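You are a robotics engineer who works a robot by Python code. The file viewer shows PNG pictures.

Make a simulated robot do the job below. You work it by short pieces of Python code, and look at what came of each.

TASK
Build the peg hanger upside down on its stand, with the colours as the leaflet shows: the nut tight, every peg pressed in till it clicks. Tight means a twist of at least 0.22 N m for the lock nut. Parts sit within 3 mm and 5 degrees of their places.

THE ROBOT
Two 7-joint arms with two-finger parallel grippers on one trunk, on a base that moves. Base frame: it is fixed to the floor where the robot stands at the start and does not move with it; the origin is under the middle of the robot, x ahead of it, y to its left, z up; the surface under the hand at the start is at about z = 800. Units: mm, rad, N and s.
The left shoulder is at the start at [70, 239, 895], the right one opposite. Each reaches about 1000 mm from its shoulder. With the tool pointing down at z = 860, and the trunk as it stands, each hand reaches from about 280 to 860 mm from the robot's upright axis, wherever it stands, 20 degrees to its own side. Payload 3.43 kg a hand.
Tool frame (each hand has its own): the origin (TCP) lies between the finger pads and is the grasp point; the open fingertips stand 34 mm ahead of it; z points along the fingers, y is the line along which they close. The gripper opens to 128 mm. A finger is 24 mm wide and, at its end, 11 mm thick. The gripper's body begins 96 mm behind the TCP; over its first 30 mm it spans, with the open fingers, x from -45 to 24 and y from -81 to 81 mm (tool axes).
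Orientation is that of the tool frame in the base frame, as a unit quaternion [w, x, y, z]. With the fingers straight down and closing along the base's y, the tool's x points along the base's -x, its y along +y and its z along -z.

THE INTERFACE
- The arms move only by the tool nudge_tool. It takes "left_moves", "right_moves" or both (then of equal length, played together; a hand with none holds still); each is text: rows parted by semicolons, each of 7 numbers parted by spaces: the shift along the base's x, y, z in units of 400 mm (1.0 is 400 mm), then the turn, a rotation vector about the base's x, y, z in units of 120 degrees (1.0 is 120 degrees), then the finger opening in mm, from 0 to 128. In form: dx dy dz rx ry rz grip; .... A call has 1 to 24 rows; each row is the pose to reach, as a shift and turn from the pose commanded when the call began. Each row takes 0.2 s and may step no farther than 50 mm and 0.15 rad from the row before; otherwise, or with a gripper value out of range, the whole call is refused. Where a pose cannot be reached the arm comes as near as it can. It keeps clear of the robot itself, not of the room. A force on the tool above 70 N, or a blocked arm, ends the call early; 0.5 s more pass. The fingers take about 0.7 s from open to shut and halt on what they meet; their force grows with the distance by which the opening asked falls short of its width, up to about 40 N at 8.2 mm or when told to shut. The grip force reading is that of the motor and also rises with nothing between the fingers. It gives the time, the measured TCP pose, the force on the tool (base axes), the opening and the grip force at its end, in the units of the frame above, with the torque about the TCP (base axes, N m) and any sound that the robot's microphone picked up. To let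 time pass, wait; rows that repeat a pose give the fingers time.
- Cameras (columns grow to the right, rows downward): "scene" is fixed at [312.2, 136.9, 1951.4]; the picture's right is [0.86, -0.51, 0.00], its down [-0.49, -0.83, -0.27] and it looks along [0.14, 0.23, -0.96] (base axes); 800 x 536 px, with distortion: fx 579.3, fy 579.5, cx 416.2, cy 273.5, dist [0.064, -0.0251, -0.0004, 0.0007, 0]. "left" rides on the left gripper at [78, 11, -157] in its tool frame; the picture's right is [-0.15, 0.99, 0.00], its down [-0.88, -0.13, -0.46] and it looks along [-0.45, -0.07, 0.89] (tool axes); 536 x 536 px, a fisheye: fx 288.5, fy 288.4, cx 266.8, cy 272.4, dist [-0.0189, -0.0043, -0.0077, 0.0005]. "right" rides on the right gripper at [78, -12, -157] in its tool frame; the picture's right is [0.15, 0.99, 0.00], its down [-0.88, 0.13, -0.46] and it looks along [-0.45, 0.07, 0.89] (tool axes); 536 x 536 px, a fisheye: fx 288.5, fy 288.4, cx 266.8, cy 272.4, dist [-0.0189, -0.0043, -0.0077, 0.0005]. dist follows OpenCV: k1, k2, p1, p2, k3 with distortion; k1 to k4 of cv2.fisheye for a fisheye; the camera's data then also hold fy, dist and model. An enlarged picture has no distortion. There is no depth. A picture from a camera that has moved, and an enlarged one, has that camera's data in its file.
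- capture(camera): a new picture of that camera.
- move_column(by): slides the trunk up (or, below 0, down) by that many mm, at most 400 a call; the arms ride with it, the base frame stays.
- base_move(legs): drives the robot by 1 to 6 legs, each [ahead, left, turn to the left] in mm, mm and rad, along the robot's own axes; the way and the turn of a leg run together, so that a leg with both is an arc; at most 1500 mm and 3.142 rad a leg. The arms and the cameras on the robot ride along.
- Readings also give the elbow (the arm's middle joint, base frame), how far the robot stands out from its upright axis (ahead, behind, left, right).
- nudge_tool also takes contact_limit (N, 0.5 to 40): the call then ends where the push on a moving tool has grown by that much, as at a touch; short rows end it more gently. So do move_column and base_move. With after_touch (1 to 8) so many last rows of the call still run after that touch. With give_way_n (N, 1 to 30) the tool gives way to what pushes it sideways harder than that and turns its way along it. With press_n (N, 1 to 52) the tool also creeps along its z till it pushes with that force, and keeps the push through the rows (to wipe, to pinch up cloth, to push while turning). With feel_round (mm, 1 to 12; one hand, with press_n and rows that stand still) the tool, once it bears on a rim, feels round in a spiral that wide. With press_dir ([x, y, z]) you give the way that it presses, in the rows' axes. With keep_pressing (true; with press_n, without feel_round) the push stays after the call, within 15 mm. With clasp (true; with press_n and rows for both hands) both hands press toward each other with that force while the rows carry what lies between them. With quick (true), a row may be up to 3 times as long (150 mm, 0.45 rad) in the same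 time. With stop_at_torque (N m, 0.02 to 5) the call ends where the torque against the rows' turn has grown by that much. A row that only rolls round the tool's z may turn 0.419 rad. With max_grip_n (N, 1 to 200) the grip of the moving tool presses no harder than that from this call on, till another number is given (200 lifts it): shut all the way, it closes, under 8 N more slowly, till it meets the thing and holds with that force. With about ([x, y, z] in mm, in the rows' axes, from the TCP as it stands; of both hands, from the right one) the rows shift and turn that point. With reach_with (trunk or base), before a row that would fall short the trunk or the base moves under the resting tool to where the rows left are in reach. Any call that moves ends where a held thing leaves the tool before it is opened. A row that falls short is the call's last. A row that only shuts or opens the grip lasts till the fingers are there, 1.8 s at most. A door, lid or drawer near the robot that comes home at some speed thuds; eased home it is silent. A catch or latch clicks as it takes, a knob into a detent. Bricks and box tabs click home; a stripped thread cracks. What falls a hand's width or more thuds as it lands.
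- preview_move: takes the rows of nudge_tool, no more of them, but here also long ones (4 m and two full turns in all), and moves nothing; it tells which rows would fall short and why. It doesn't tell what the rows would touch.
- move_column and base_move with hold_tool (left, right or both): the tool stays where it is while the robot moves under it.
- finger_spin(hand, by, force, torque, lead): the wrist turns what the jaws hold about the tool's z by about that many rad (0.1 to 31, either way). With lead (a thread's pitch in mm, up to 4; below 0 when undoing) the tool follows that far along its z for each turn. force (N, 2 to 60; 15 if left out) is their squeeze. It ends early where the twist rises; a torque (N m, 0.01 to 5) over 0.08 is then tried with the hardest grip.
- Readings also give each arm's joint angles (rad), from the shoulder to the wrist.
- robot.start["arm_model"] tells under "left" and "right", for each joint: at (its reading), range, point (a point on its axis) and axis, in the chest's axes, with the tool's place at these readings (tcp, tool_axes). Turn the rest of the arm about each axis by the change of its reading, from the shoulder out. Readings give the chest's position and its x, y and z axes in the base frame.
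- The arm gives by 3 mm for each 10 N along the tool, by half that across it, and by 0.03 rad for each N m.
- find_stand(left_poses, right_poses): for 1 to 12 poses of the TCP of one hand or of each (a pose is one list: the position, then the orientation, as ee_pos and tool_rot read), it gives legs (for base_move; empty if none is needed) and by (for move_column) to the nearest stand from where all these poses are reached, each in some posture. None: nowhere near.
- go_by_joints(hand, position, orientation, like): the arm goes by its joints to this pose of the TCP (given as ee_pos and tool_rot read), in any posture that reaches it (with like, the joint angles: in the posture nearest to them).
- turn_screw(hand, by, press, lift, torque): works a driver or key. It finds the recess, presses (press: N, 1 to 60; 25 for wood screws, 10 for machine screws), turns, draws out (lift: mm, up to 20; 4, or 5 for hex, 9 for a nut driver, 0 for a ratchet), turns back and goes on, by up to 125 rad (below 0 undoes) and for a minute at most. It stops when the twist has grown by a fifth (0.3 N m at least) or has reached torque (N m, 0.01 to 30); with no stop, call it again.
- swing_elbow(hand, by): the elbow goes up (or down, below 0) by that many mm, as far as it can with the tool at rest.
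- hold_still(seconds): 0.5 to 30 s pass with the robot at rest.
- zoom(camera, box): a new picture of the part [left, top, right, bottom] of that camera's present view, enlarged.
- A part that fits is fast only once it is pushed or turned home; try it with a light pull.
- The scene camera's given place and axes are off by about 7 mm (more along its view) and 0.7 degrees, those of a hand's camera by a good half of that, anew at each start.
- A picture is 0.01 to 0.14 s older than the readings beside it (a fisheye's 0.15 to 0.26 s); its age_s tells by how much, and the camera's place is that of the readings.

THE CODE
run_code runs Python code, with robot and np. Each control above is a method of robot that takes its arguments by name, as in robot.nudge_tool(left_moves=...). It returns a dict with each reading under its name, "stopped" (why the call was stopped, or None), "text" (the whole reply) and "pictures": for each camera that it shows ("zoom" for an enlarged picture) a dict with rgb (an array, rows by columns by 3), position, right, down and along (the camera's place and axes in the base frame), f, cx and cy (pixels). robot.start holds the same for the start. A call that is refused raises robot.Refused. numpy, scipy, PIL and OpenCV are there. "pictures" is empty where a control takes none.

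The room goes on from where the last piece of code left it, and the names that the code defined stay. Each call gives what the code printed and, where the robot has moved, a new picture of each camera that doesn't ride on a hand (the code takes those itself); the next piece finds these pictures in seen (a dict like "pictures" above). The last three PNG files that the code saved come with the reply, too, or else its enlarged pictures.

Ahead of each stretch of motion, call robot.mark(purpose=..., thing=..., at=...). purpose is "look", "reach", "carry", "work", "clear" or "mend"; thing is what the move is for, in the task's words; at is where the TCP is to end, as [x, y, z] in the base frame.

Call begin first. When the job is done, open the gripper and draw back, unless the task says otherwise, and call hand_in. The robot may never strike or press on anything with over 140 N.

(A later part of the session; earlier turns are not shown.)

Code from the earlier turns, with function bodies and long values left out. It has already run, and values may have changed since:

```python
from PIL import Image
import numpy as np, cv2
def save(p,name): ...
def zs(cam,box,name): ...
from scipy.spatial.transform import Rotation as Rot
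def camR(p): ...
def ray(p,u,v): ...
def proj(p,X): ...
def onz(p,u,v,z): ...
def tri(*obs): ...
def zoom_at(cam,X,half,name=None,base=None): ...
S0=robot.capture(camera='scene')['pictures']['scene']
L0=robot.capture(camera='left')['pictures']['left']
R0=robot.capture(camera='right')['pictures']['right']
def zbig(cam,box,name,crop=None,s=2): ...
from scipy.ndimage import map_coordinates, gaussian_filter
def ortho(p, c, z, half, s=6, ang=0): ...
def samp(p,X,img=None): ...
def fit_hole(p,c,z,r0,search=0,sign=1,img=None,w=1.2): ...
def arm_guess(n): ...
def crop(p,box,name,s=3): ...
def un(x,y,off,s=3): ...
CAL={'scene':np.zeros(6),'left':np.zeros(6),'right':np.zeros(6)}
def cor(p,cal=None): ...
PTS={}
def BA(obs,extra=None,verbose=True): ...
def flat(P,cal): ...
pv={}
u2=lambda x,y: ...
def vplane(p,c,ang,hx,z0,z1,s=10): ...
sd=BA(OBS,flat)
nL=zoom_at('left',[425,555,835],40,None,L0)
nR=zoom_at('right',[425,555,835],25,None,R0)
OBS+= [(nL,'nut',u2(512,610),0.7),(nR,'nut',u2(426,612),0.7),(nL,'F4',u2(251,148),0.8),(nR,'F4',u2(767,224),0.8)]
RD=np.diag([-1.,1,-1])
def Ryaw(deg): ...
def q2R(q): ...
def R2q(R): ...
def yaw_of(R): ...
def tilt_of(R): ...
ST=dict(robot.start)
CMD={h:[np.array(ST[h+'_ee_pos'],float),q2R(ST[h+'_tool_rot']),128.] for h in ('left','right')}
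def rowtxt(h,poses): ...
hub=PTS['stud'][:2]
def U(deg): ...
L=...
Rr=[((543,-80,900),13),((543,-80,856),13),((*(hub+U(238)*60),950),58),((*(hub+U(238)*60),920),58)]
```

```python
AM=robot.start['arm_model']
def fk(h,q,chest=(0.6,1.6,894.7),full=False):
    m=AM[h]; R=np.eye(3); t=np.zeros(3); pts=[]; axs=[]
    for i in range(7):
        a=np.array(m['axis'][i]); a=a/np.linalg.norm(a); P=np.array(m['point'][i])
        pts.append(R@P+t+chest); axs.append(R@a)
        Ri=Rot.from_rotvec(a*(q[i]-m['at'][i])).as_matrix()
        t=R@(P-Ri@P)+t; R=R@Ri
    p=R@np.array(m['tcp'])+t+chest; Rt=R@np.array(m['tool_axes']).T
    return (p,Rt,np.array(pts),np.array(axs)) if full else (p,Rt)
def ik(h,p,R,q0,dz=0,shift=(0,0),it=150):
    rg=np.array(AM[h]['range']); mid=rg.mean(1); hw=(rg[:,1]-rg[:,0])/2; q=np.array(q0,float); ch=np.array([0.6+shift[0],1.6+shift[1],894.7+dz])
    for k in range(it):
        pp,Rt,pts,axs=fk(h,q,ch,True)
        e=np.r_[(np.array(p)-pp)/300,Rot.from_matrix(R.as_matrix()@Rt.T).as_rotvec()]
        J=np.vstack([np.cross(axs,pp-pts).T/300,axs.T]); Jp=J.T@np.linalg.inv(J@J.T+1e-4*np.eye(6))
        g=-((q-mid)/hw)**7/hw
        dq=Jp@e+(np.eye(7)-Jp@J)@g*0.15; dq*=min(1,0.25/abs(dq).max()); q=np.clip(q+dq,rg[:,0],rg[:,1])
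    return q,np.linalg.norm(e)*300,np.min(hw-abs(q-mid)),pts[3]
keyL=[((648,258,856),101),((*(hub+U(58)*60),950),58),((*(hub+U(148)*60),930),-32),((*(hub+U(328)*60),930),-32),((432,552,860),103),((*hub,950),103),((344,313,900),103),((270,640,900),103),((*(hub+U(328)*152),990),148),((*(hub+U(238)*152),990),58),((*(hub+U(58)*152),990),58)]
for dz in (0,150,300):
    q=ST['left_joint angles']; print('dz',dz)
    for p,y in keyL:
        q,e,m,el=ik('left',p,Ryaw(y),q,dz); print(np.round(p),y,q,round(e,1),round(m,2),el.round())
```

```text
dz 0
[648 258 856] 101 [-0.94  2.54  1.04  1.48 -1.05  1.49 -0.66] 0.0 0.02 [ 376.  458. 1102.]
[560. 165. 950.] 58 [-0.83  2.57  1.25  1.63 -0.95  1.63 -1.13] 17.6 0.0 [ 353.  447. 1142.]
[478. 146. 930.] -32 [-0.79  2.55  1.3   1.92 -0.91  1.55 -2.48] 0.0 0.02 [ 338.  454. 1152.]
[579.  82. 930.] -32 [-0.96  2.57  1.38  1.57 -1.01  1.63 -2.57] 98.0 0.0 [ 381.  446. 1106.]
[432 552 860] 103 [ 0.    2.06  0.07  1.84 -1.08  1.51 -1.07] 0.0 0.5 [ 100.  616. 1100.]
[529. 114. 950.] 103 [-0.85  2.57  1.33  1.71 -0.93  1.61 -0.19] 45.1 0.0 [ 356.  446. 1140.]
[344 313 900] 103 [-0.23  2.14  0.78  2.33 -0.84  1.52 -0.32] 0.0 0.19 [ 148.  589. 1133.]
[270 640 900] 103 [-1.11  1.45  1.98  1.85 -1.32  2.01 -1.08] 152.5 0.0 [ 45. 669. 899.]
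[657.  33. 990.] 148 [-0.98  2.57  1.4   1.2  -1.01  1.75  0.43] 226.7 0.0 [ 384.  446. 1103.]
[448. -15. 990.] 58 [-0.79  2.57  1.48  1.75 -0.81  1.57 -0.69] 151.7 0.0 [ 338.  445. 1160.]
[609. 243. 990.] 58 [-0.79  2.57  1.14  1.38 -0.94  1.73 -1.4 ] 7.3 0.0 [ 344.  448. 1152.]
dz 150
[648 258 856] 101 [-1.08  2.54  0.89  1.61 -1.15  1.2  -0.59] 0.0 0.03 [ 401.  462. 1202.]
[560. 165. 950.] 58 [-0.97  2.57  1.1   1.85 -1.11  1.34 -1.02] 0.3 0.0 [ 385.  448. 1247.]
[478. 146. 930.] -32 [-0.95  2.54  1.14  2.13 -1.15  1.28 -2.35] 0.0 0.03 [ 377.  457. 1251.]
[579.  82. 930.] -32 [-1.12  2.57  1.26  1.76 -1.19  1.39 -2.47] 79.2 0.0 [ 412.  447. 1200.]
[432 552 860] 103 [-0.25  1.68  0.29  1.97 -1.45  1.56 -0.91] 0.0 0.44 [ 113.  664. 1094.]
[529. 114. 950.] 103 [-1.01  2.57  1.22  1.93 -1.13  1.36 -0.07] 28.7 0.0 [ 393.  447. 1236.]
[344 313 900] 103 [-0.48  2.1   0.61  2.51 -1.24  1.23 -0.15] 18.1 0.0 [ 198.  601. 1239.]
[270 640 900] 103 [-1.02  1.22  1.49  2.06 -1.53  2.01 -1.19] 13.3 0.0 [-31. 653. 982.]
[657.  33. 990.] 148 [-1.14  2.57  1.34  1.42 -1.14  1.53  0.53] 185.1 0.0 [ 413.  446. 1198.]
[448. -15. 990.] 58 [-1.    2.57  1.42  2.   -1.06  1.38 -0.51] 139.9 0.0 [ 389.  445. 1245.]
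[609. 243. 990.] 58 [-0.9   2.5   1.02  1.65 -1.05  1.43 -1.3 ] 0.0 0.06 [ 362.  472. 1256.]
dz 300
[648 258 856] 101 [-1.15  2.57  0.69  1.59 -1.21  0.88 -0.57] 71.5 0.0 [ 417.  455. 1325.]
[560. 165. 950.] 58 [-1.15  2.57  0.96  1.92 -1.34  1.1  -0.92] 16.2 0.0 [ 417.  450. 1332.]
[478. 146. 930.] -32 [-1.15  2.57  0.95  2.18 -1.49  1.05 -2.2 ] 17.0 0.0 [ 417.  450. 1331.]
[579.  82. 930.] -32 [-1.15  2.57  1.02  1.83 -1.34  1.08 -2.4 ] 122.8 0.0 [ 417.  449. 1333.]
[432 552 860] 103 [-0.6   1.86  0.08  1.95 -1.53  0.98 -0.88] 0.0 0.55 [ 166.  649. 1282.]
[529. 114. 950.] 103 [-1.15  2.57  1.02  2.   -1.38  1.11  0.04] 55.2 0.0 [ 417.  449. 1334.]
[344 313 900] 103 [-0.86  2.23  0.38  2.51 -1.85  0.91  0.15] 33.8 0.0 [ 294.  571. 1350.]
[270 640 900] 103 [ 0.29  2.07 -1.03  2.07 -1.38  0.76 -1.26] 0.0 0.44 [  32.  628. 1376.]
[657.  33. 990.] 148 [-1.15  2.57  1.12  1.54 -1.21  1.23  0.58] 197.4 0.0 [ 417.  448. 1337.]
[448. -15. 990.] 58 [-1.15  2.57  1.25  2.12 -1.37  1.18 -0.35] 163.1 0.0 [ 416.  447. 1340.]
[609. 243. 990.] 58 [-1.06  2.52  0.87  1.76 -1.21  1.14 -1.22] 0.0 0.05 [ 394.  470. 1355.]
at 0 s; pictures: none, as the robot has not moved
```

```python
def scan(h,keys,q0,dz=0,shift=(0,0),show=True):
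    q=q0; print(h,'dz',dz,'shift',shift)
    for p,y in keys:
        q,e,m,el=ik(h,p,Ryaw(y),q,dz,shift,it=80); 
        print('  ',np.round(p),y,q,round(e,1),round(m,2),el.round())
scan('left',keyL,[2.3,0.6,-2.0,1.5,-1.0,1.5,-0.66],0)
scan('left',keyL,[2.3,0.6,-2.0,1.5,-1.0,1.5,-0.66],100)
scan('left',keyL,ST['left_joint angles'],0,(0,-300))
scan('left',keyL,ST['left_joint angles'],0,(50,-400))
S0['cam']='scene';L0['cam']='left';R0['cam']='right'
print('fan pole/table edge',onz(cor(S0),297,95,800),'rail',onz(cor(R0),120,100,30),onz(cor(R0),60,125,30),onz(cor(R0),88,190,30))
print('table edge',onz(cor(R0),33,214,805),onz(cor(R0),250,178,805),onz(cor(R0),400,168,805),onz(cor(L0),408,75,805))
print('table feet',onz(cor(R0),157,176,20),onz(cor(R0),403,160,20), 'base',onz(cor(R0),275,138,250))
```

```text
left dz 0 shift (0, 0)
   [648 258 856] 101 [ 2.11  0.64 -1.94  1.48 -1.14  1.59 -0.61] 0.0 0.42 [ 385.  470. 1073.]
   [560. 165. 950.] 58 [ 2.3   0.54 -1.88  1.63 -0.95  1.64 -1.12] 0.0 0.37 [ 360.  434. 1144.]
   [478. 146. 930.] -32 [ 2.24  0.61 -1.69  1.92 -0.96  1.64 -2.41] 0.0 0.36 [ 359.  460. 1123.]
   [579.  82. 930.] -32 [ 2.17  0.39 -1.74  1.54 -1.02  1.65 -2.58] 0.0 0.35 [ 410.  371. 1121.]
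   [432 552 860] 103 [ 2.36  1.42 -1.9   1.84 -1.33  1.97 -0.89] 0.0 0.03 [143. 658. 957.]
   [529. 114. 950.] 103 [ 2.31  0.48 -1.83  1.7  -0.92  1.6  -0.2 ] 0.0 0.41 [ 365.  409. 1156.]
   [344 313 900] 103 [ 2.42  1.13 -1.74  2.33 -0.89  1.76 -0.11] 0.0 0.19 [ 212.  613. 1052.]
   [270 640 900] 103 [ 0.72  2.17 -0.55  1.88 -1.07  1.68 -1.37] 0.0 0.33 [ -62.  603. 1083.]
   [657.  33. 990.] 148 [-0.98  2.57  1.4   1.2  -1.01  1.75  0.43] 226.8 0.0 [ 383.  446. 1103.]
   [448. -15. 990.] 58 [-0.79  2.57  1.48  1.75 -0.81  1.57 -0.69] 151.7 0.0 [ 338.  445. 1160.]
   [609. 243. 990.] 58 [-0.79  2.57  1.14  1.38 -0.94  1.73 -1.4 ] 7.2 0.0 [ 344.  448. 1152.]
left dz 100 shift (0, 0)
   [648 258 856] 101 [ 1.94  0.68 -1.9   1.58 -1.28  1.48 -0.54] 0.0 0.53 [ 400.  486. 1114.]
   [560. 165. 950.] 58 [ 2.12  0.6  -1.83  1.8  -1.12  1.54 -1.  ] 0.0 0.47 [ 389.  456. 1183.]
   [478. 146. 930.] -32 [ 2.07  0.65 -1.7   2.07 -1.14  1.53 -2.31] 0.0 0.44 [ 388.  472. 1164.]
   [579.  82. 930.] -32 [ 2.01  0.43 -1.74  1.69 -1.17  1.54 -2.48] 0.0 0.46 [ 436.  388. 1162.]
   [432 552 860] 103 [ 2.06  1.51 -1.8   1.95 -1.45  1.8  -0.89] 0.0 0.21 [ 123.  665. 1017.]
   [529. 114. 950.] 103 [ 2.12  0.53 -1.79  1.87 -1.1   1.51 -0.07] 0.0 0.5 [ 401.  427. 1193.]
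   [344 313 900] 103 [ 2.2   1.2  -1.76  2.49 -1.11  1.63 -0.06] 0.0 0.02 [ 222.  627. 1102.]
   [270 640 900] 103 [ 1.03  2.04 -0.88  2.02 -1.27  1.65 -1.27] 0.0 0.36 [ -66.  634. 1100.]
   [657.  33. 990.] 148 [ 2.04  0.21 -1.75  1.23 -1.11  1.65  0.44] 0.0 0.35 [ 451.  298. 1183.]
   [448. -15. 990.] 58 [ 2.18  0.27 -1.64  1.87 -0.98  1.49 -0.57] 0.0 0.51 [ 416.  322. 1234.]
   [609. 243. 990.] 58 [ 2.18  0.66 -1.9   1.58 -1.1   1.63 -1.27] 0.0 0.38 [ 368.  478. 1191.]
left dz 0 shift (0, -300)
   [648 258 856] 101 [-0.79  2.36  0.53  1.09 -0.91  1.49 -1.39] 0.0 0.21 [ 311.  229. 1100.]
   [560. 165. 950.] 58 [-0.5   2.3   0.63  1.47 -0.94  1.63 -1.81] 0.0 0.26 [ 234.  246. 1148.]
   [478. 146. 930.] -32 [-0.62  2.02  1.06  1.8  -1.11  1.85 -3.  ] 18.0 0.0 [ 203.  313. 1060.]
   [579.  82. 930.] -32 [-0.85  2.26  1.19  1.55 -1.13  1.78 -3.  ] 20.5 0.0 [ 298.  251. 1083.]
   [432 552 860] 103 [-0.53  1.98  0.37  0.72 -1.2   1.71 -1.99] 0.0 0.29 [ 185.  328. 1036.]
   [529. 114. 950.] 103 [-0.44  2.3   0.66  1.65 -0.92  1.6  -0.86] 0.0 0.27 [ 219.  246. 1156.]
   [344 313 900] 103 [ 0.42  2.14 -0.31  1.83 -1.03  1.59 -1.28] 0.0 0.41 [   7.  306. 1111.]
   [270 640 900] 103 [-0.44  1.98 -0.06  0.24 -0.97  1.82 -2.52] 0.0 0.19 [ 170.  332. 1037.]
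   [657.  33. 990.] 148 [-0.81  2.57  1.02  1.14 -0.97  1.76 -0.12] 0.5 0.0 [ 350.  149. 1143.]
   [448. -15. 990.] 58 [-0.44  2.34  0.97  1.89 -0.8   1.66 -1.24] 0.0 0.23 [ 219.  229. 1175.]
   [609. 243. 990.] 58 [-0.64  2.39  0.65  1.01 -0.95  1.76 -2.12] 0.0 0.18 [ 282.  219. 1143.]
left dz 0 shift (50, -400)
   [648 258 856] 101 [-0.69  2.29  0.31  1.01 -0.85  1.48 -1.61] 0.0 0.28 [ 326.  156. 1100.]
   [560. 165. 950.] 58 [-0.29  2.23  0.33  1.44 -0.94  1.63 -2.03] 0.0 0.34 [ 224.  171. 1147.]
   [478. 146. 930.] -32 [-0.51  1.82  1.05  1.75 -1.22  2.01 -3.  ] 75.1 0.0 [ 198.  247. 1006.]
   [579.  82. 930.] -32 [-0.83  2.05  1.26  1.59 -1.23  1.92 -3.  ] 58.9 0.0 [ 291.  206. 1041.]
   [432 552 860] 103 [-0.72  1.99  0.36  0.39 -1.07  1.64 -2.34] 48.8 0.35 [303. 214. 996.]
   [529. 114. 950.] 103 [-0.18  2.22  0.32  1.64 -0.92  1.61 -1.09] 0.0 0.34 [ 197.  173. 1155.]
   [344 313 900] 103 [ 0.51  2.2  -0.56  1.63 -1.03  1.58 -1.61] 0.0 0.37 [  27.  197. 1116.]
   [270 640 900] 103 [-0.35  1.91  0.02  0.25 -1.16  1.57 -2.7 ] 96.0 0.21 [ 230.  240. 1004.]
   [657.  33. 990.] 148 [-0.62  2.43  0.76  1.25 -0.92  1.72 -0.27] 0.0 0.14 [ 334.  103. 1158.]
   [448. -15. 990.] 58 [-0.1   2.21  0.6   1.95 -0.8   1.69 -1.47] 0.0 0.32 [ 173.  171. 1163.]
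   [609. 243. 990.] 58 [-0.54  2.32  0.43  0.92 -0.93  1.77 -2.35] 0.0 0.24 [ 297.  144. 1140.]
fan pole/table edge [441.49 914.28 800.  ] rail [ 129.19 -656.79   30.  ] [  228.7  -1040.04    30.  ] [ 588.58 -822.97   30.  ]
table edge [ 463.16 -476.58  805.  ] [353.38  41.86 805.  ] [278.22 315.05 805.  ] [178.06 735.58 805.  ]
table feet [ 502.48 -425.18   20.  ] [235.93 711.03  20.  ] base [272.6   89.96 250.  ]
at 0 s; pictures: none, as the robot has not moved
```

```python
def rod(a,t):
    K=np.array([[0,-a[2],a[1]],[a[2],0,-a[0]],[-a[1],a[0],0]]); return np.eye(3)+np.sin(t)*K+(1-np.cos(t))*K@K
_AX={h:[np.array(a)/np.linalg.norm(a) for a in AM[h]['axis']] for h in AM}; _PT={h:np.array(AM[h]['point']) for h in AM}
def fk(h,q,chest=(0.6,1.6,894.7),full=False):
    m=AM[h]; R=np.eye(3); t=np.zeros(3); pts=[]; axs=[]
    for i in range(7):
        a=_AX[h][i]; P=_PT[h][i]; pts.append(R@P+t+chest); axs.append(R@a); Ri=rod(a,q[i]-m['at'][i]); t=R@(P-Ri@P)+t; R=R@Ri
    p=R@np.array(m['tcp'])+t+chest; Rt=R@np.array(m['tool_axes']).T
    return (p,Rt,np.array(pts),np.array(axs)) if full else (p,Rt)
keyP=[((648,258,856),101),((*(hub+U(58)*60),925),58),((530,352,856),13),((*(hub+U(148)*60),925),-32),((*(hub+U(328)*60),925),-32),((432,552,860),103),((*hub,950),103),((344,313,900),103),((344,313,1030),103),((268,640,900),103),((322,653,900),103),((322,653,1000),103),((*(hub+U(328)*152),1040),148),((*(hub+U(238)*152),1040),58),((*(hub+U(58)*152),1040),58),((*(hub+U(148)*152),1040),148)]
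def stand(sx,sy,hd,dz):
    q=ST['left_joint angles']; out=[]
    for p,y in keyP:
        pl=Rot.from_euler('z',-hd,degrees=True).apply(np.array(p,float)-[sx,sy,0])
        q,e,m,el=ik('left',pl,Ryaw(y-hd),q,dz,it=40); out.append(m if e<1 else -e/100)
    print((sx,sy,hd,dz),np.array(out))
for c in [(0,-250,0,0),(0,-250,0,60),(0,-200,-10,0),(0,-200,-10,60),(0,-150,-15,60),(0,-100,-20,60),(-30,-100,-20,0),(0,0,-25,0),(0,-200,-15,30)]: stand(*c)
_=zbig('right',[20,60,220,260],'a.png',s=2)
```

```text
(0, -250, 0, 0) [ 0.15  0.25  0.22  0.01  0.    0.24  0.23  0.26  0.24  0.3   0.31 -0.22 -5.65 -5.47 -2.39 -7.06]
(0, -250, 0, 60) [ 0.17  0.28  0.25  0.04  0.03  0.3   0.27 -0.5   0.17  0.32  0.36  0.19 -0.26  0.18  0.21  0.35]
(0, -200, -10, 0) [ 0.25  0.33  0.34  0.14  0.13 -1.07  0.27 -1.69 -1.22 -2.55 -1.7   0.03  0.02  0.2   0.16  0.24]
(0, -200, -10, 60) [ 0.27  0.36  0.4   0.18  0.17 -0.4   0.32 -0.72 -2.11 -1.26 -0.91 -1.69  0.13  0.27  0.23  0.32]
(0, -150, -15, 60) [ 0.29  0.38  0.44  0.31  0.28 -0.49  0.27 -0.77 -2.14 -2.75 -1.41 -2.76  0.18  0.26  0.2   0.31]
(0, -100, -20, 60) [ 0.3   0.38  0.48  0.25  0.37 -0.82  0.26 -0.75 -1.95 -7.   -4.27 -4.14  0.2   0.23  0.18  0.32]
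(-30, -100, -20, 0) [ 0.27  0.33  0.37  0.35  0.3  -1.41  0.19 -1.55 -1.8  -6.41 -6.22 -6.14 -6.77 -5.39 -2.87 -7.37]
(0, 0, -25, 0) [ 0.28  0.32 -0.63  0.31  0.28 -1.93  0.24 -0.7  -0.4   0.18  0.28  0.17 -7.81 -2.52 -0.05 -1.78]
(0, -200, -15, 30) [  0.31   0.38   0.36   0.18   0.16  -0.8    0.14  -1.44  -3.06 -12.03  -9.5  -10.25 -13.81 -11.43 -11.7  -11.8 ]
at 0 s; pictures: a.png
```

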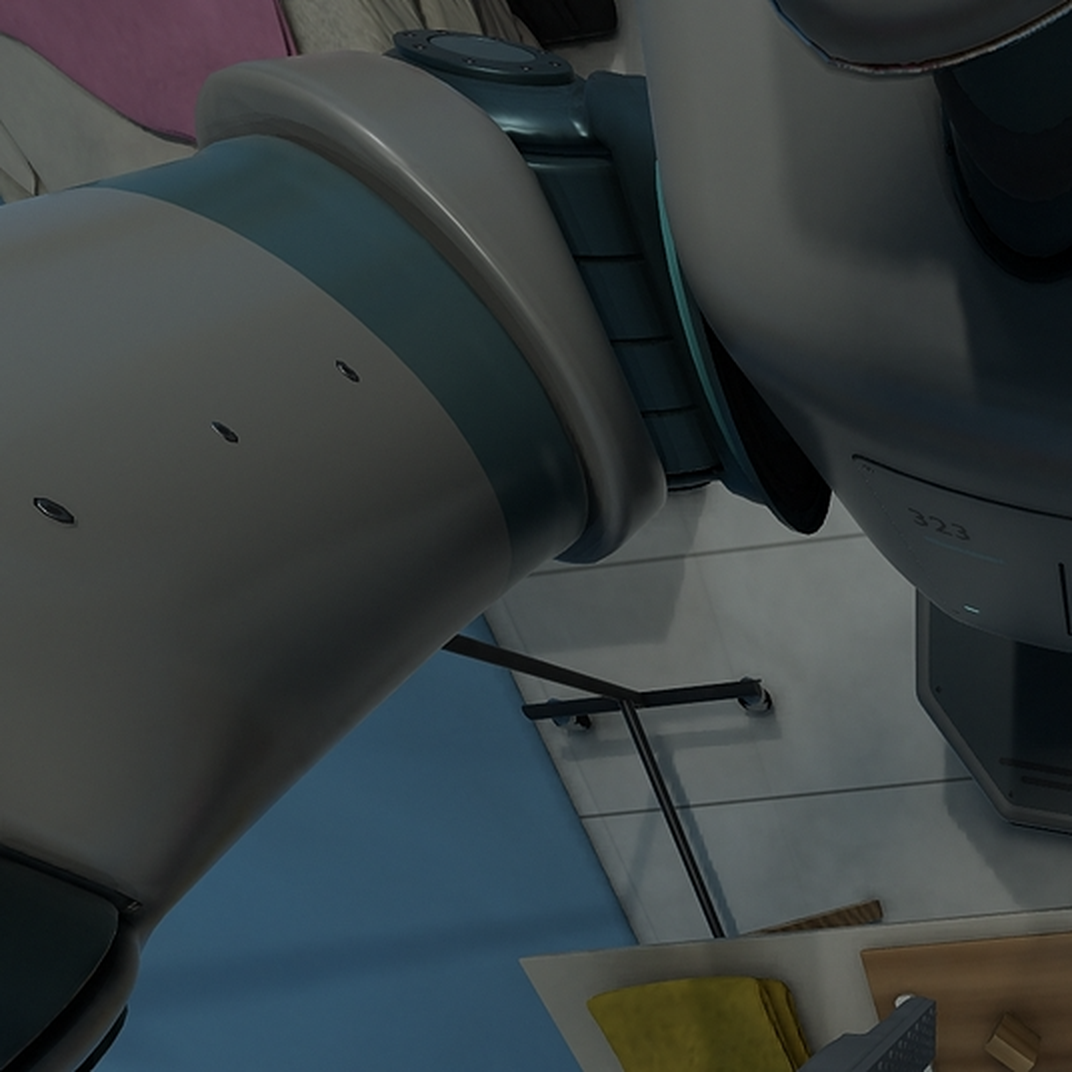

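```python
from scipy.optimize import minimize
def best(h,p,R,q0,dz=0,branch=1):
    rg=np.array(AM[h]['range']); ch=np.array([0.6,1.6,894.7+dz]); Rm=R.as_matrix()
    def ce(x):
        pp,Rt=fk(h,x[:7],ch); E=Rm@Rt.T
        return np.r_[(np.array(p)-pp)/300,Rot.from_matrix(E).as_rotvec()]
    def cj(x):
        pp,Rt,pts,axs=fk(h,x[:7],ch,True); return -np.c_[np.vstack([np.cross(axs,pp-pts).T/300,axs.T]),np.zeros(6)]
    A=np.vstack([np.c_[np.eye(7),-np.ones(7)],np.c_[-np.eye(7),-np.ones(7)],np.r_[0,branch,0,0,0,0,0,-1.]]); b=np.r_[-rg[:,0],rg[:,1],-branch*np.pi/2]
    f=minimize(lambda x:-x[7],np.r_[q0,0],jac=lambda x:np.r_[np.zeros(7),-1],constraints=[{'type':'eq','fun':ce,'jac':cj},{'type':'ineq','fun':lambda x:A@x+b,'jac':lambda x:A}],bounds=[(a-.5,b_+.5) for a,b_ in rg]+[(-1,1)],method='SLSQP',options={'maxiter':60,'ftol':1e-4})
    return f.x[:7],(f.x[7] if np.linalg.norm(ce(f.x))<3e-3 else -1)
def stand(sx,sy,hd,dz,br=1):
    out=[]
    for p,y in keyP:
        pl=Rot.from_euler('z',-hd,degrees=True).apply(np.array(p,float)-[sx,sy,0])
        q0=[-0.3,2.2,0.5,1.5,-1,1.6,np.radians(y-hd)-2.7] if br==1 else [2.4,0.7,-2.0,1.5,-1,1.6,np.radians(y-hd)-2.4]
        q,m=best('left',pl,Ryaw(y-hd),q0,dz,br); out.append(m)
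    print((sx,sy,hd,dz,br),np.array(out))
for c in [(0,0,0,0,-1),(0,0,0,80,-1),(0,-250,0,0),(0,-250,0,60),(0,-200,0,60),(0,-200,-10,60),(0,-150,-10,60),(0,-100,-15,60),(0,0,-20,60),(0,0,-25,0)]: stand(*c)
```

```text
(0, 0, 0, 0, -1) [ 0.49  0.51  0.44  0.5   0.4   0.14  0.53  0.19  0.15 -0.28 -0.14 -1.    0.27  0.42  0.3   0.3 ]
(0, 0, 0, 80, -1) [ 0.56  0.58  0.51  0.46  0.49  0.11  0.6   0.05  0.26 -0.11 -0.17 -0.16  0.43  0.55  0.41  0.43]
(0, -250, 0, 0, 1) [ 0.28  0.33  0.26  0.12  0.1   0.48  0.3   0.43  0.25  0.43  0.41 -1.   -0.07  0.16  0.13  0.26]
(0, -250, 0, 60, 1) [0.27 0.39 0.3  0.15 0.11 0.5  0.37 0.47 0.33 0.5  0.5  0.28 0.01 0.22 0.22 0.35]
(0, -200, 0, 60, 1) [ 0.25  0.34  0.4   0.25  0.18  0.5   0.32  0.36  0.34  0.49  0.5   0.37 -0.06  0.12  0.21  0.35]
(0, -200, -10, 60, 1) [ 0.5   0.47  0.37  0.27  0.26  0.5   0.44  0.07  0.27 -1.   -1.    0.36  0.16  0.29  0.31  0.33]
(0, -150, -10, 60, 1) [0.45 0.45 0.46 0.36 0.33 0.43 0.41 0.21 0.29 0.35 0.42 0.33 0.1  0.2  0.3  0.35]
(0, -100, -15, 60, 1) [ 0.5   0.46  0.5   0.29  0.36  0.14  0.42 -0.5   0.27 -1.    0.32  0.25  0.13  0.18  0.32  0.35]
(0, 0, -20, 60, 1) [ 0.5   0.44  0.38  0.25  0.28  0.34  0.37 -0.06  0.22 -1.   -1.   -0.08  0.06  0.04  0.32  0.3 ]
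(0, 0, -25, 0, 1) [ 0.49  0.41  0.42  0.31  0.34  0.28  0.36 -0.16  0.17 -1.   -0.17  0.05  0.09  0.09  0.25  0.27]
at 0 s; pictures: none, as the robot has not moved
```

```python
_=zbig('right',[20,20,200,200],'a.png',s=1)
def emu(keys,sx,sy,hd,dz,h='left'):
    return [(Rot.from_euler('z',-hd,degrees=True).apply(np.array(p,float)-[sx,sy,dz]),Ryaw(y-hd),40) for p,y in keys]
H=lambda a,r,z:(*(hub+U(a)*r),z)
seq=[((648,258,900),101),((648,258,856),101),(H(58,60,960),58),(H(58,60,925),58),((530,352,930),13),((530,352,856),13),(H(148,60,960),-32),(H(148,60,925),-32),((486,392,930),13),(H(328,60,960),-32),(H(328,60,925),-32),((432,552,900),103),((432,552,860),103),((*hub,980),103)]
for dz in (0,50):
    print(robot.preview_move(left_moves=rowtxt('left',emu(seq,0,-160,-10,dz)))['text'])
    seq2=[((333,359,990),103),((333,359,898),103),((333,359,1000),103),(H(328,68,1000),148),((268,640,990),103),((268,640,898),103),(H(238,124,1040),58),((344,313,990),103),((344,313,898),103),(H(328,152,1040),148),(H(328,152,968),148)]
    print(robot.preview_move(left_moves=rowtxt('left',emu(seq2,0,-160,-10,dz)))['text'])
```

```text
every row is in reach
every row is in reach
every row is in reach
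every row is in reach
at 0 s; pictures: scene, a.png
```

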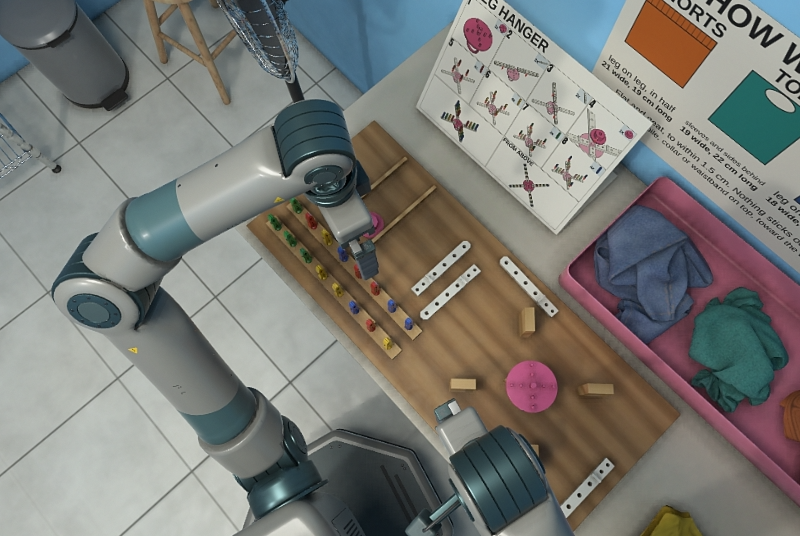

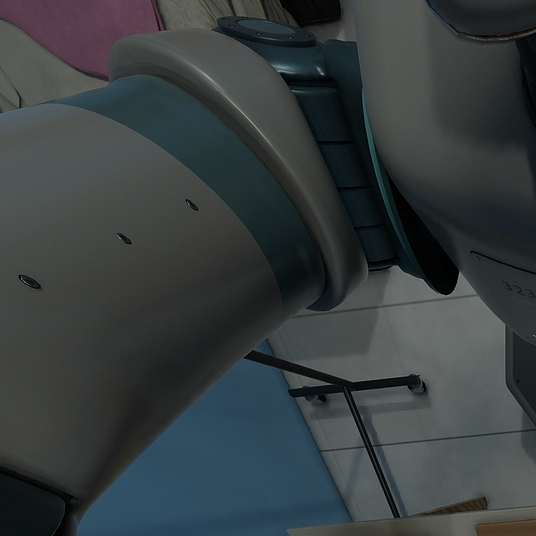

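```python
robot.mark(purpose='reach',thing='first arm of the peg hanger',at=[368,-152,1158])
r=robot.base_move(legs=[[20,-160,-0.175]]); print(r['text']); ST=r
```

```text
t: 1.9
left_ee_pos: [439.0, 203.7, 1178.6]
left_tool_rot: [-0.001, 0.087, 0.996, -0.001]
left_force: [-1.1, -0.4, -1.2]
left_wrist_torque: [0.02, 0.01, -0.01]
left_opening: 127.9
left_finger_force: 0.1
left_joint angles: [0.087, 2.506, 0.389, 1.414, -0.604, 2.012, -2.909]
left_elbow: [157.9, 303.9, 1247.6]
right_ee_pos: [368.6, -153.3, 1157.9]
right_tool_rot: [-0.001, 0.087, 0.996, 0.0]
right_force: [0.7, -0.6, 0.2]
right_wrist_torque: [0.04, -0.02, 0.01]
right_opening: 127.8
right_finger_force: 0.0
right_joint angles: [2.443, 0.04, -1.262, 1.292, -0.73, 2.011, -1.545]
right_elbow: [298.3, -442.1, 1229.9]
trunk travel left (down, up): [-375.0, 565.0]
robot x, y, heading: [4.3, -161.8, -0.171]
stands out: [429.0, 299.0, 566.0, 308.0]
chest position: [8.5, -159.9, 894.8]
chest axes: [[0.9846, -0.1747, -0.0024], [0.1747, 0.9846, -0.001], [0.0026, 0.0005, 1.0]]
at 2 s; pictures: scene
```

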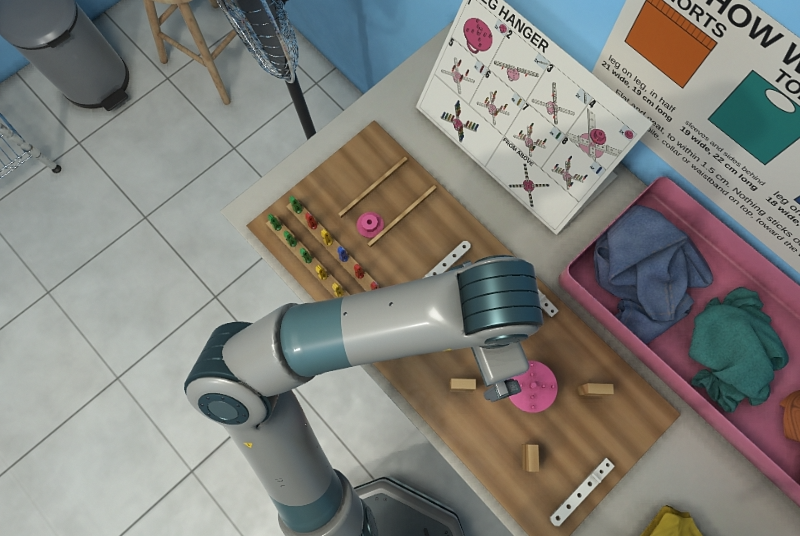

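```python
for o in OBS: o[0].setdefault('st',o[0]['cam']+'0' if o[0]['cam']!='scene' else None)
def cap(cam):
    p=robot.capture(camera=cam)['pictures'][cam]; p['cam']=cam; p['st']=None if cam=='scene' else cam+'_%.1f_%.1f_%.1f'%tuple(p['position']); return p
def zm(base,X,mm=None,half=None):
    c=cor(base); X=np.array(X,float)
    if half is None: half=mm*base['f']/np.linalg.norm(X-c['position'])*1.05
    half=max(half,12); u,v=proj(c,X)[0]; Hh,W=base['rgb'].shape[:2]; hw=half*W/Hh
    u=min(max(u,hw),W-hw); v=min(max(v,half),Hh-half)
    p=robot.zoom(camera=base['cam'],box=[int(round(u-hw)),int(round(v-half)),int(round(u+hw)),int(round(v+half))])['pictures']['zoom']
    p['cam']=base['cam']; p['st']=base['st']; return p
RAD=[3.47,3.47,4.06,4.06,4.06,4.06]
def holes(p,G,search=3,rad=RAD,tol=0.45,rm=0.12):
    c=cor(p); g=gaussian_filter(p['rgb'].astype(float).mean(2),0.6); out={}
    for i,X in G.items():
        uv=proj(c,X)[0]
        if not(8<uv[0]<p['rgb'].shape[1]-8 and 8<uv[1]<p['rgb'].shape[0]-8): continue
        Y,r,rms=fit_hole(c,X,X[2],rad[i],search=search,img=g)
        if abs(r-rad[i])<tol and rms<rm: out[i]=(Y,proj(c,Y)[0],r,rms)
    return out
PTS['A4_5']=2*PTS['A4_4']-PTS['A4_3']
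def see_arm(base,n,search=5,add=True):
    G={i:PTS[f'{n}_{i}'] for i in range(6)}
    p=zm(base,(G[0]+G[5])/2,80); p['tag']=n; o=holes(p,G,search)
    print(base['cam'],n,{i:(o[i][0]-G[i])[:2].round(1).tolist() for i in o})
    if add:
        for i in o: OBS.append((p,f'{n}_{i}',o[i][1],0.3))
    return p,o
L1,R1,S1=cap('left'),cap('right'),cap('scene')
save(L1,'a.png');save(R1,'b.png')
for b in (L1,R1):
    for n in ['A1','A2','A3','A4']: see_arm(b,n)
OBS=[o for o in OBS if not(o[0]['cam']=='scene' and o[1][:2]=='A4')]
_=see_arm(S1,'A4')
```

```text
left A1 {0: [-0.0, -1.6], 1: [0.0, -1.6], 2: [0.1, -1.6], 3: [0.2, -1.7], 4: [0.2, -1.7], 5: [0.3, -1.8]}
left A2 {0: [0.3, -1.9], 1: [0.2, -1.9], 2: [0.2, -1.9], 3: [0.1, -1.8], 4: [0.0, -1.8], 5: [-0.1, -1.7]}
left A3 {0: [0.1, -2.5], 1: [0.2, -2.4], 2: [0.3, -2.3], 3: [0.4, -2.2], 4: [0.5, -2.1]}
left A4 {3: [-0.7, -2.3], 4: [-0.7, -2.3], 5: [-0.8, -2.2]}
right A1 {0: [1.3, -0.1], 1: [1.4, -0.0], 2: [1.5, 0.1], 3: [1.6, 0.2], 4: [1.7, 0.3], 5: [1.9, 0.4]}
right A2 {0: [1.7, -0.0], 1: [1.6, -0.1], 2: [1.5, -0.2], 3: [1.4, -0.3], 4: [1.3, -0.4], 5: [1.2, -0.4]}
right A3 {1: [2.0, -0.8], 2: [2.1, -0.6], 4: [2.1, -0.1], 5: [2.2, 0.1]}
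right A4 {0: [0.8, -2.4], 1: [0.7, -2.4], 2: [0.7, -2.4], 3: [0.7, -2.4], 4: [0.7, -2.4], 5: [0.6, -2.4]}
scene A4 {0: [0.0, 0.0], 1: [-0.0, 0.0], 2: [0.0, -0.0], 3: [0.0, -0.0], 4: [0.0, -0.0], 5: [0.0, -0.0]}
at 2 s; pictures: a.png, b.png
```

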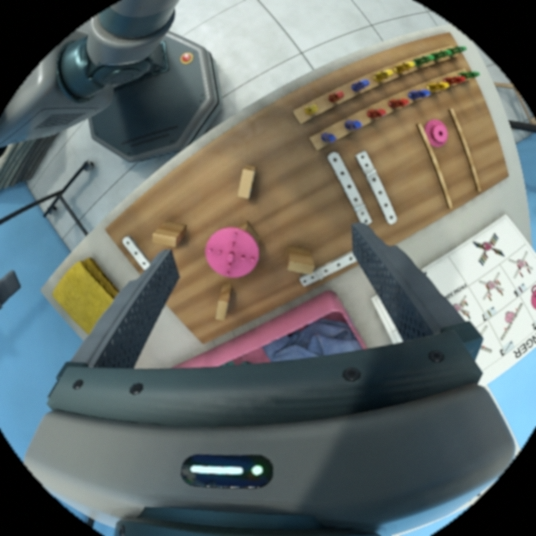

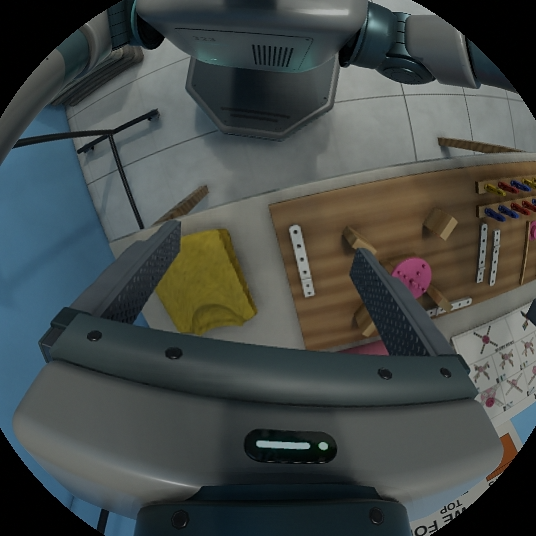

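```python
STN={}
def orthoR(p):
    Uu,_,Vt=np.linalg.svd(camR(p)); return Uu@Vt
def cor(p,cal=None,stn=True):
    c=(cal or CAL)[p['cam']].copy(); R=orthoR(p); pos=np.array(p['position'],float)
    if stn and p.get('st') in STN:
        s=STN[p['st']]; tcp=pos+R@TCPC[p['cam']]; dR=Rot.from_rotvec(s[3:]/1000).as_matrix(); pos=tcp+s[:3]+dR@(pos-tcp); R=dR@R
    q=dict(p); q['position']=pos+R@c[:3]; R2=R@Rot.from_rotvec(c[3:]/1000).as_matrix()
    q['right'],q['down'],q['along']=R2.T; return q
# nominal mounts (camera axes in the tool frame), from the start readings
def mount(y):
    t=np.array([78,y,-157.]); return t
MOUNT={}
for h,B in (('left',L0),('right',R0)):
    print(h, q2R(robot.start[h+'_tool_rot']).inv().apply(np.array(B['position'])-robot.start[h+'_ee_pos']), (q2R(robot.start[h+'_tool_rot']).as_matrix().T@camR(B)).T.round(4).tolist())
for h,B in (('left',L1),('right',R1)):
    print(h, q2R(ST[h+'_tool_rot']).inv().apply(np.array(B['position'])-ST[h+'_ee_pos']), (q2R(ST[h+'_tool_rot']).as_matrix().T@camR(B)).T.round(4).tolist())
print(repr(ST['left_tool_rot']),repr(ST['left_ee_pos']))
```

```text
left [  77.92   12.1  -158.94] [[-0.1446, 0.9895, -0.0001], [-0.8796, -0.1285, -0.4582], [-0.4533, -0.0662, 0.8889]]
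right [  77.71  -11.5  -157.34] [[0.1468, 0.9891, 0.0024], [-0.8801, 0.1318, -0.4563], [-0.4516, 0.0649, 0.8899]]
left [  79.48   13.44 -158.19] [[-0.1473, 0.9891, -0.0027], [-0.8805, -0.1323, -0.4552], [-0.4506, -0.0646, 0.8903]]
right [  78.33  -11.93 -157.34] [[0.1453, 0.9894, -0.0007], [-0.8811, 0.1291, -0.4552], [-0.4502, 0.0668, 0.8905]]
[-0.001, 0.087, 0.996, -0.001] [439.0, 203.7, 1178.6]
at 2 s; pictures: none, as the robot has not moved
```

```python
for k in range(2):
    r=robot.capture(camera='left'); print(r['text']); print(r.keys()); print(r['pictures']['left']['position'],r['pictures']['left']['right']*1000)
def relcam(a,b):
    Ra,Rb=orthoR(a),orthoR(b); return Ra.T@(np.array(b['position'])-a['position']), Rot.from_matrix(Ra.T@Rb).as_rotvec()*1000
print(relcam(L0,R0)); print(relcam(L1,R1))
```

```text
taken
dict_keys(['stopped', 'text', 'taken', 'pictures'])
[ 363.4  231.  1336.9] [316.6 948.6   0.3]
taken
dict_keys(['stopped', 'text', 'taken', 'pictures'])
[ 363.4  231.  1336.9] [316.6 948.6   0.3]
(array([-384.63,   34.67,   41.6 ]), array([   1.77,  131.54, -261.22]))
(array([-386.17,   35.88,   42.28]), array([   0.77,  133.7 , -261.47]))
at 2 s; pictures: none, as the robot has not moved
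```

```python
RM={'left':np.array([[-0.1460,0.9893,0],[-0.8805,-0.1299,-0.456],[-0.4511,-0.0666,0.89]]).T,'right':np.array([[0.1460,0.9893,0],[-0.8805,0.1299,-0.456],[-0.4511,0.0666,0.89]]).T}
for h in RM:
    Uu,_,Vt=np.linalg.svd(RM[h]); RM[h]=Uu@Vt
TM={'left':np.array([78,11.5,-157.3]),'right':np.array([78,-11.7,-157.3])}
TCPC={h:-RM[h].T@TM[h] for h in RM}; TCPC['scene']=np.zeros(3)
def BA(obs,extra=None,verbose=True,sp=0.7,sr=1.5):
    cnt={}
    for o in obs: cnt.setdefault(o[1],set()).add(o[0]['st'])
    ids=sorted(k for k in cnt if len(cnt[k])>1); obs=[o for o in obs if o[1] in ids]
    X0=np.array([PTS[i] if i in PTS else tri(*[(cor(o[0]),*o[2]) for o in obs if o[1]==i])[0] for i in ids])
    cams=['scene','left','right']; sig=np.array([[5,5,9,8,8,8.],[2.5,2.5,4,5,5,5.],[2.5,2.5,4,5,5,5.]])
    sts=sorted({o[0]['st'] for o in obs if o[0]['st']})
    Rn=np.array([orthoR(o[0]) for o in obs]); Pn=np.array([o[0]['position'] for o in obs],float)
    D=np.array([camR(o[0]).T@ray(o[0],*o[2])[1] for o in obs]); D=np.array([np.linalg.solve(camR(o[0]),ray(o[0],*o[2])[1]) for o in obs]); D=D[:,:2]/D[:,2:]
    Wt=np.array([o[0]['f']/o[3] for o in obs]); ci=np.array([cams.index(o[0]['cam']) for o in obs]); si=np.array([sts.index(o[0]['st']) if o[0]['st'] else len(sts) for o in obs]); pi=np.array([ids.index(o[1]) for o in obs])
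    Tc=Pn+np.einsum('nij,nj->ni',Rn,np.array([TCPC[o[0]['cam']] for o in obs])); ns=len(sts); n0=18+6*ns
    def res(x,det=False):
        C=x[:18].reshape(3,6); S=np.vstack([x[18:n0].reshape(-1,6),np.zeros(6)]); X=x[n0:].reshape(-1,3)
        dR=Rot.from_rotvec(S[:,3:]/1000).as_matrix()[si]; cR=Rot.from_rotvec(C[:,3:]/1000).as_matrix()[ci]
        pos=Tc+S[si,:3]+np.einsum('nij,nj->ni',dR,Pn-Tc); R=dR@Rn; pos=pos+np.einsum('nij,nj->ni',R,C[ci,:3]); R=R@cR
        c=np.einsum('nji,nj->ni',R,X[pi]-pos); e=(c[:,:2]/c[:,2:]-D)*Wt[:,None]
        if det:
            for j,s in enumerate(sts+['scene']): print('  ',s,(si==j).sum(),'rms',np.sqrt((e[si==j]**2).mean()).round(2),S[j])
        r=[e.ravel(),(C/sig).ravel(),(S[:-1]/[sp,sp,sp,sr,sr,sr]).ravel()]
        if extra: r.append(extra(dict(zip(ids,X)),dict(zip(cams,C))))
        return np.concatenate(r)
    x=np.r_[np.concatenate([CAL[c] for c in cams]),np.concatenate([STN.get(s,np.zeros(6)) for s in sts]),X0.ravel()]
    for it in range(4):
        r0=res(x); J=np.array([(res(x+1e-3*np.eye(1,len(x),k)[0])-r0)/1e-3 for k in range(len(x))]).T
        w=1/np.sqrt(np.maximum(1,abs(r0)/2.5)) if it>0 else np.ones(len(r0))
        x=x-np.linalg.lstsq(J*w[:,None],r0*w,rcond=None)[0]
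    if verbose: res(x,True)
    sd=np.sqrt(np.diag(np.linalg.inv(J.T@J)))
    for i,c in enumerate(cams): CAL[c]=x[6*i:6*i+6]; print(c,CAL[c],'+-',sd[6*i:6*i+6])
    for i,s in enumerate(sts): STN[s]=x[18+6*i:24+6*i]
    for i,k in enumerate(ids): PTS[k]=x[n0+3*i:n0+3+3*i]
    return {k:sd[n0+3*i:n0+3+3*i] for i,k in enumerate(ids)}
for o in OBS: o[0].setdefault('st',o[0]['cam']+'0' if o[0]['cam']!='scene' else None)
OBS=[(o[0],o[1],o[2],0.25 if o[1][0]=='A' else o[3]) for o in OBS]
sd=BA(OBS,flat)
for k in ['A1_0','A1_5','A3_0','A3_5','A4_0','A4_5','stud','N0','F0','nut']: print(k,PTS[k],sd[k])
for n in ['A1','A2','A3','A4']: print([round(float(np.linalg.norm(PTS[f'{n}_{i}']-PTS[f'{n}_0'])),2) for i in range(6)])
```

```text
left0 31 rms 0.41 [-0.39 -0.07  0.    0.52 -0.95 -1.29]
   left_363.4_231.0_1336.9 20 rms 0.34 [ 0.42  0.32 -0.1  -1.51  0.61  0.25]
   right0 30 rms 0.43 [-0.07 -0.27 -0.09  1.56 -0.52 -0.36]
   right_289.7_-151.5_1315.4 22 rms 0.3 [ 0.09  0.14  0.23 -1.38  1.35  0.38]
   scene 39 rms 0.49 [0. 0. 0. 0. 0. 0.]
scene [ 0.87  7.07 -0.57  5.48 -9.06 -8.29] +- [2.25 2.16 2.99 1.36 1.66 2.3 ]
left [  3.95  -1.46   1.75  -7.4  -12.11   5.44] +- [1.87 1.78 2.69 1.33 1.57 2.26]
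right [-1.38  0.55 -4.26  5.94 -0.52  0.11] +- [1.76 1.71 2.68 1.22 1.63 2.27]
A1_0 [448.6  382.79 825.25] [2.25 2.01 3.29]
A1_5 [577.12 413.17 825.22] [2.54 2.19 3.29]
A3_0 [657.55 211.53 825.26] [2.64 2.07 3.29]
A3_5 [633.05 341.27 825.26] [2.63 2.16 3.29]
A4_0 [584.46 -75.76 825.24] [2.48 2.06 3.29]
A4_5 [ 455.88 -105.38  825.25] [2.22 1.96 3.29]
stud [529.75 111.07 909.31] [2.32 1.87 3.22]
N0 [343.52 312.97 890.95] [2.03 1.82 3.18]
F0 [397.11 325.73 890.52] [2.12 1.88 3.18]
nut [433.96 553.75 835.57] [2.39 2.35 3.3 ]
[0.0, 17.0, 48.03, 76.04, 104.08, 132.07]
[0.0, 17.0, 48.0, 76.01, 104.02, 132.01]
[0.0, 16.99, 48.0, 76.0, 104.03, 132.03]
[0.0, 16.99, 48.0, 75.98, 103.96, 131.95]
at 2 s; pictures: none, as the robot has not moved
```

```python
def toolcam(p):
    # the same picture with its (calibrated) pose in the tool frame
    h=p['cam']; c=CAL[h]; q=dict(p); q['position']=TM[h]+RM[h]@c[:3]; R2=RM[h]@Rot.from_rotvec(c[3:]/1000).as_matrix(); q['right'],q['down'],q['along']=R2.T; return q
ft={}; ims=[]
for B in (L1,R1):
    row=[]
    for s in (-1,1):
        u,v=proj(toolcam(B),[0,s*66,28])[0]
        p=robot.zoom(camera=B['cam'],box=[int(u-32),int(v-32),int(u+32),int(v+32)])['pictures']['zoom']; p['cam']=B['cam']; p['st']=B['st']; ft[(B['cam'],s)]=p
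        im=np.clip(p['rgb']*1.7,0,255).astype(np.uint8).copy()
        for X in ([12,s*64,34],[-12,s*64,34],[12,s*75,34],[12,s*64,14],[-12,s*64,14]):
            uv=proj(toolcam(p),X)[0]; cv2.circle(im,tuple(np.round(uv).astype(int)),3,(255,255,0),1)
        row.append(im)
    ims.append(np.hstack(row))
Image.fromarray(np.vstack(ims)).save('a.png')
```

```text
at 2 s; pictures: a.png
```

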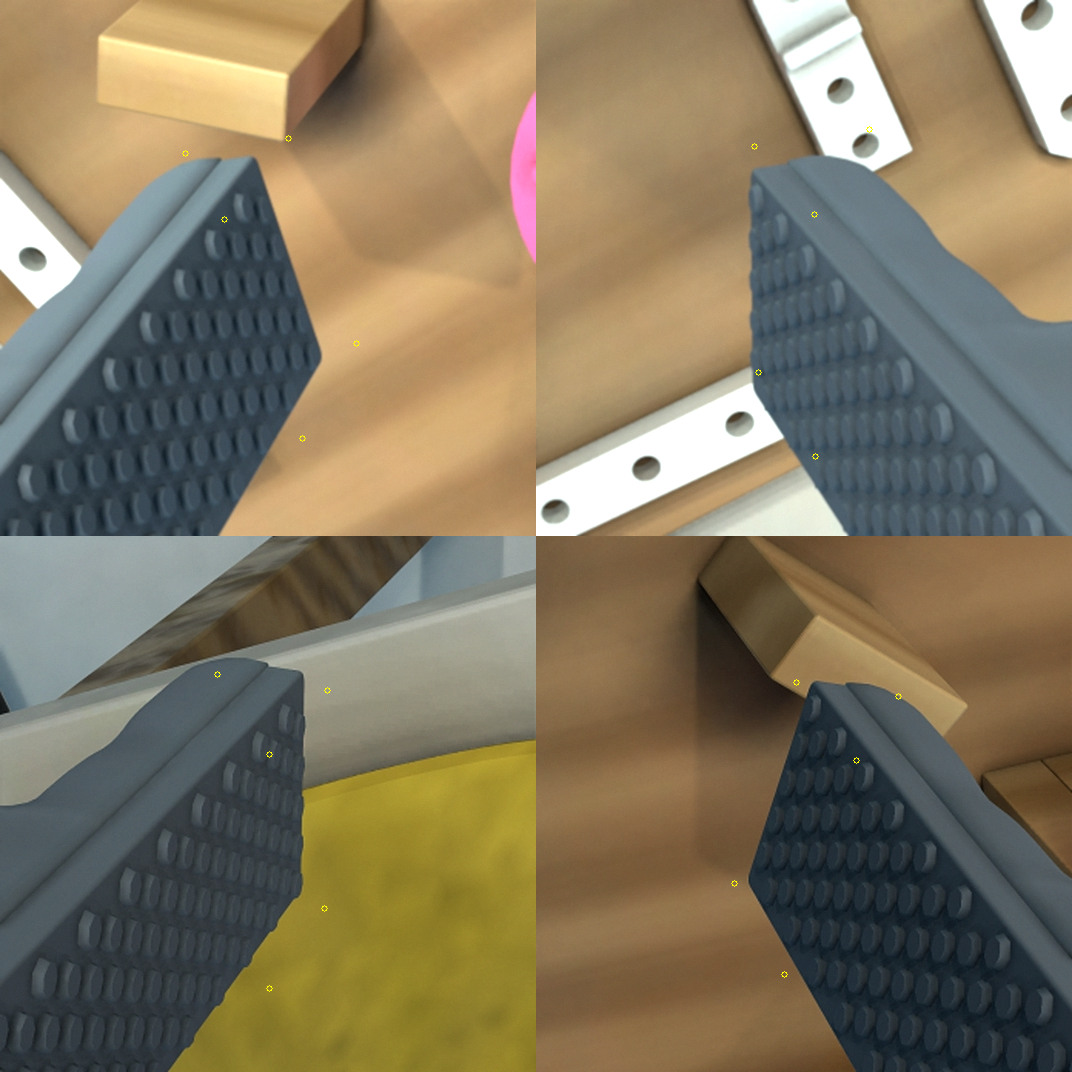

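```python
FO={('left',-1):[(254,157),(322,357)],('left',1):[(216,170),(218,386)],('right',-1):[(304,136),(301,354)],('right',1):[(278,146),(212,345)]}
HS=np.array([0,17,48,76,104,132.])
def fing(cal,show=False):
    def rr(q):
        out=[]
        for (h,s),uv in FO.items():
            p=ft[(h,s)]; c=cal[h]; pos=TM[h]+RM[h]@c[:3]; R=RM[h]@rod(c[3:]/(np.linalg.norm(c[3:])+1e-12),np.linalg.norm(c[3:])/1000)
            X=(np.array([[q[1],s*(63.95+q[0]),q[2]],[-q[1],s*(63.95+q[0]),q[2]]])-pos)@R
            out.append(((X[:,:2]/X[:,2:]*p['f']+[p['cx'],p['cy']])-uv).ravel()/2.0)
        return np.r_[np.concatenate(out),(q-[1,12,34])/[1,1,0.5]]
    q=np.array([1,12,34.]); r0=rr(q); J=np.array([rr(q+e*0.01)-r0 for e in np.eye(3)]).T/0.01
    dq=-np.linalg.lstsq(J,r0,rcond=None)[0]
    if show: print('finger',q+dq,(r0+J@dq))
    return r0+J@dq
def extra(P,cal):
    sc=[(np.linalg.norm(P[n+'_5']-P[n+'_0'])-132)/0.05 for n in ['A1','A2','A3','A4'] if n+'_5' in P and n+'_0' in P]
    return np.r_[flat(P,cal),sc,fing(cal)]
sd=BA(OBS,extra); fing(CAL,True)
for k in ['A1_0','A1_5','A3_0','A3_5','A4_0','A4_5','stud','N0','F0','nut']: print(k,PTS[k],sd[k])
```

```text
left0 31 rms 0.42 [-0.67 -0.85 -0.19  0.32 -0.87 -0.94]
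   left_363.4_231.0_1336.9 20 rms 0.33 [ 1.04 -0.04 -0.22 -1.87  0.51  0.6 ]
   right0 30 rms 0.44 [-0.81  0.08  0.13  2.06 -0.28 -0.96]
   right_289.7_-151.5_1315.4 22 rms 0.31 [ 0.47  0.92  0.33 -0.95  1.16 -0.28]
   scene 39 rms 0.49 [0. 0. 0. 0. 0. 0.]
scene [  1.31   6.09   1.7    5.01 -10.85 -13.8 ] +- [1.64 1.36 1.88 1.17 1.46 1.08]
left [ 5.4  -3.36  3.1  -7.53 -9.68  0.67] +- [0.29 0.37 1.87 1.3  1.22 1.06]
right [-1.54  1.34 -1.31  6.13  2.17 -5.88] +- [0.31 0.38 1.9  1.21 1.28 1.07]
finger [ 1.25 11.67 33.91] [ 0.19 -0.19 -0.15 -0.11  0.09 -0.86  0.3   1.   -0.09  1.22 -0.18  0.15 -0.63 -0.47  0.39 -0.92  0.25 -0.33 -0.17]
A1_0 [447.86 384.44 823.05] [0.87 0.43 1.79]
A1_5 [576.17 415.53 823.07] [0.88 0.47 1.79]
A3_0 [657.81 214.38 823.08] [0.84 0.5  1.79]
A3_5 [632.54 343.95 823.09] [0.86 0.49 1.8 ]
A4_0 [586.41 -73.39 823.04] [0.85 0.48 1.79]
A4_5 [ 457.97 -103.77  823.07] [0.86 0.44 1.79]
stud [530.64 113.15 907.1 ] [0.89 0.44 1.98]
N0 [343.2  314.03 888.72] [0.85 0.43 1.82]
F0 [396.72 327.1  888.29] [0.85 0.43 1.82]
nut [432.18 555.24 833.53] [0.98 0.52 1.9 ]
at 2 s; pictures: none, as the robot has not moved
```

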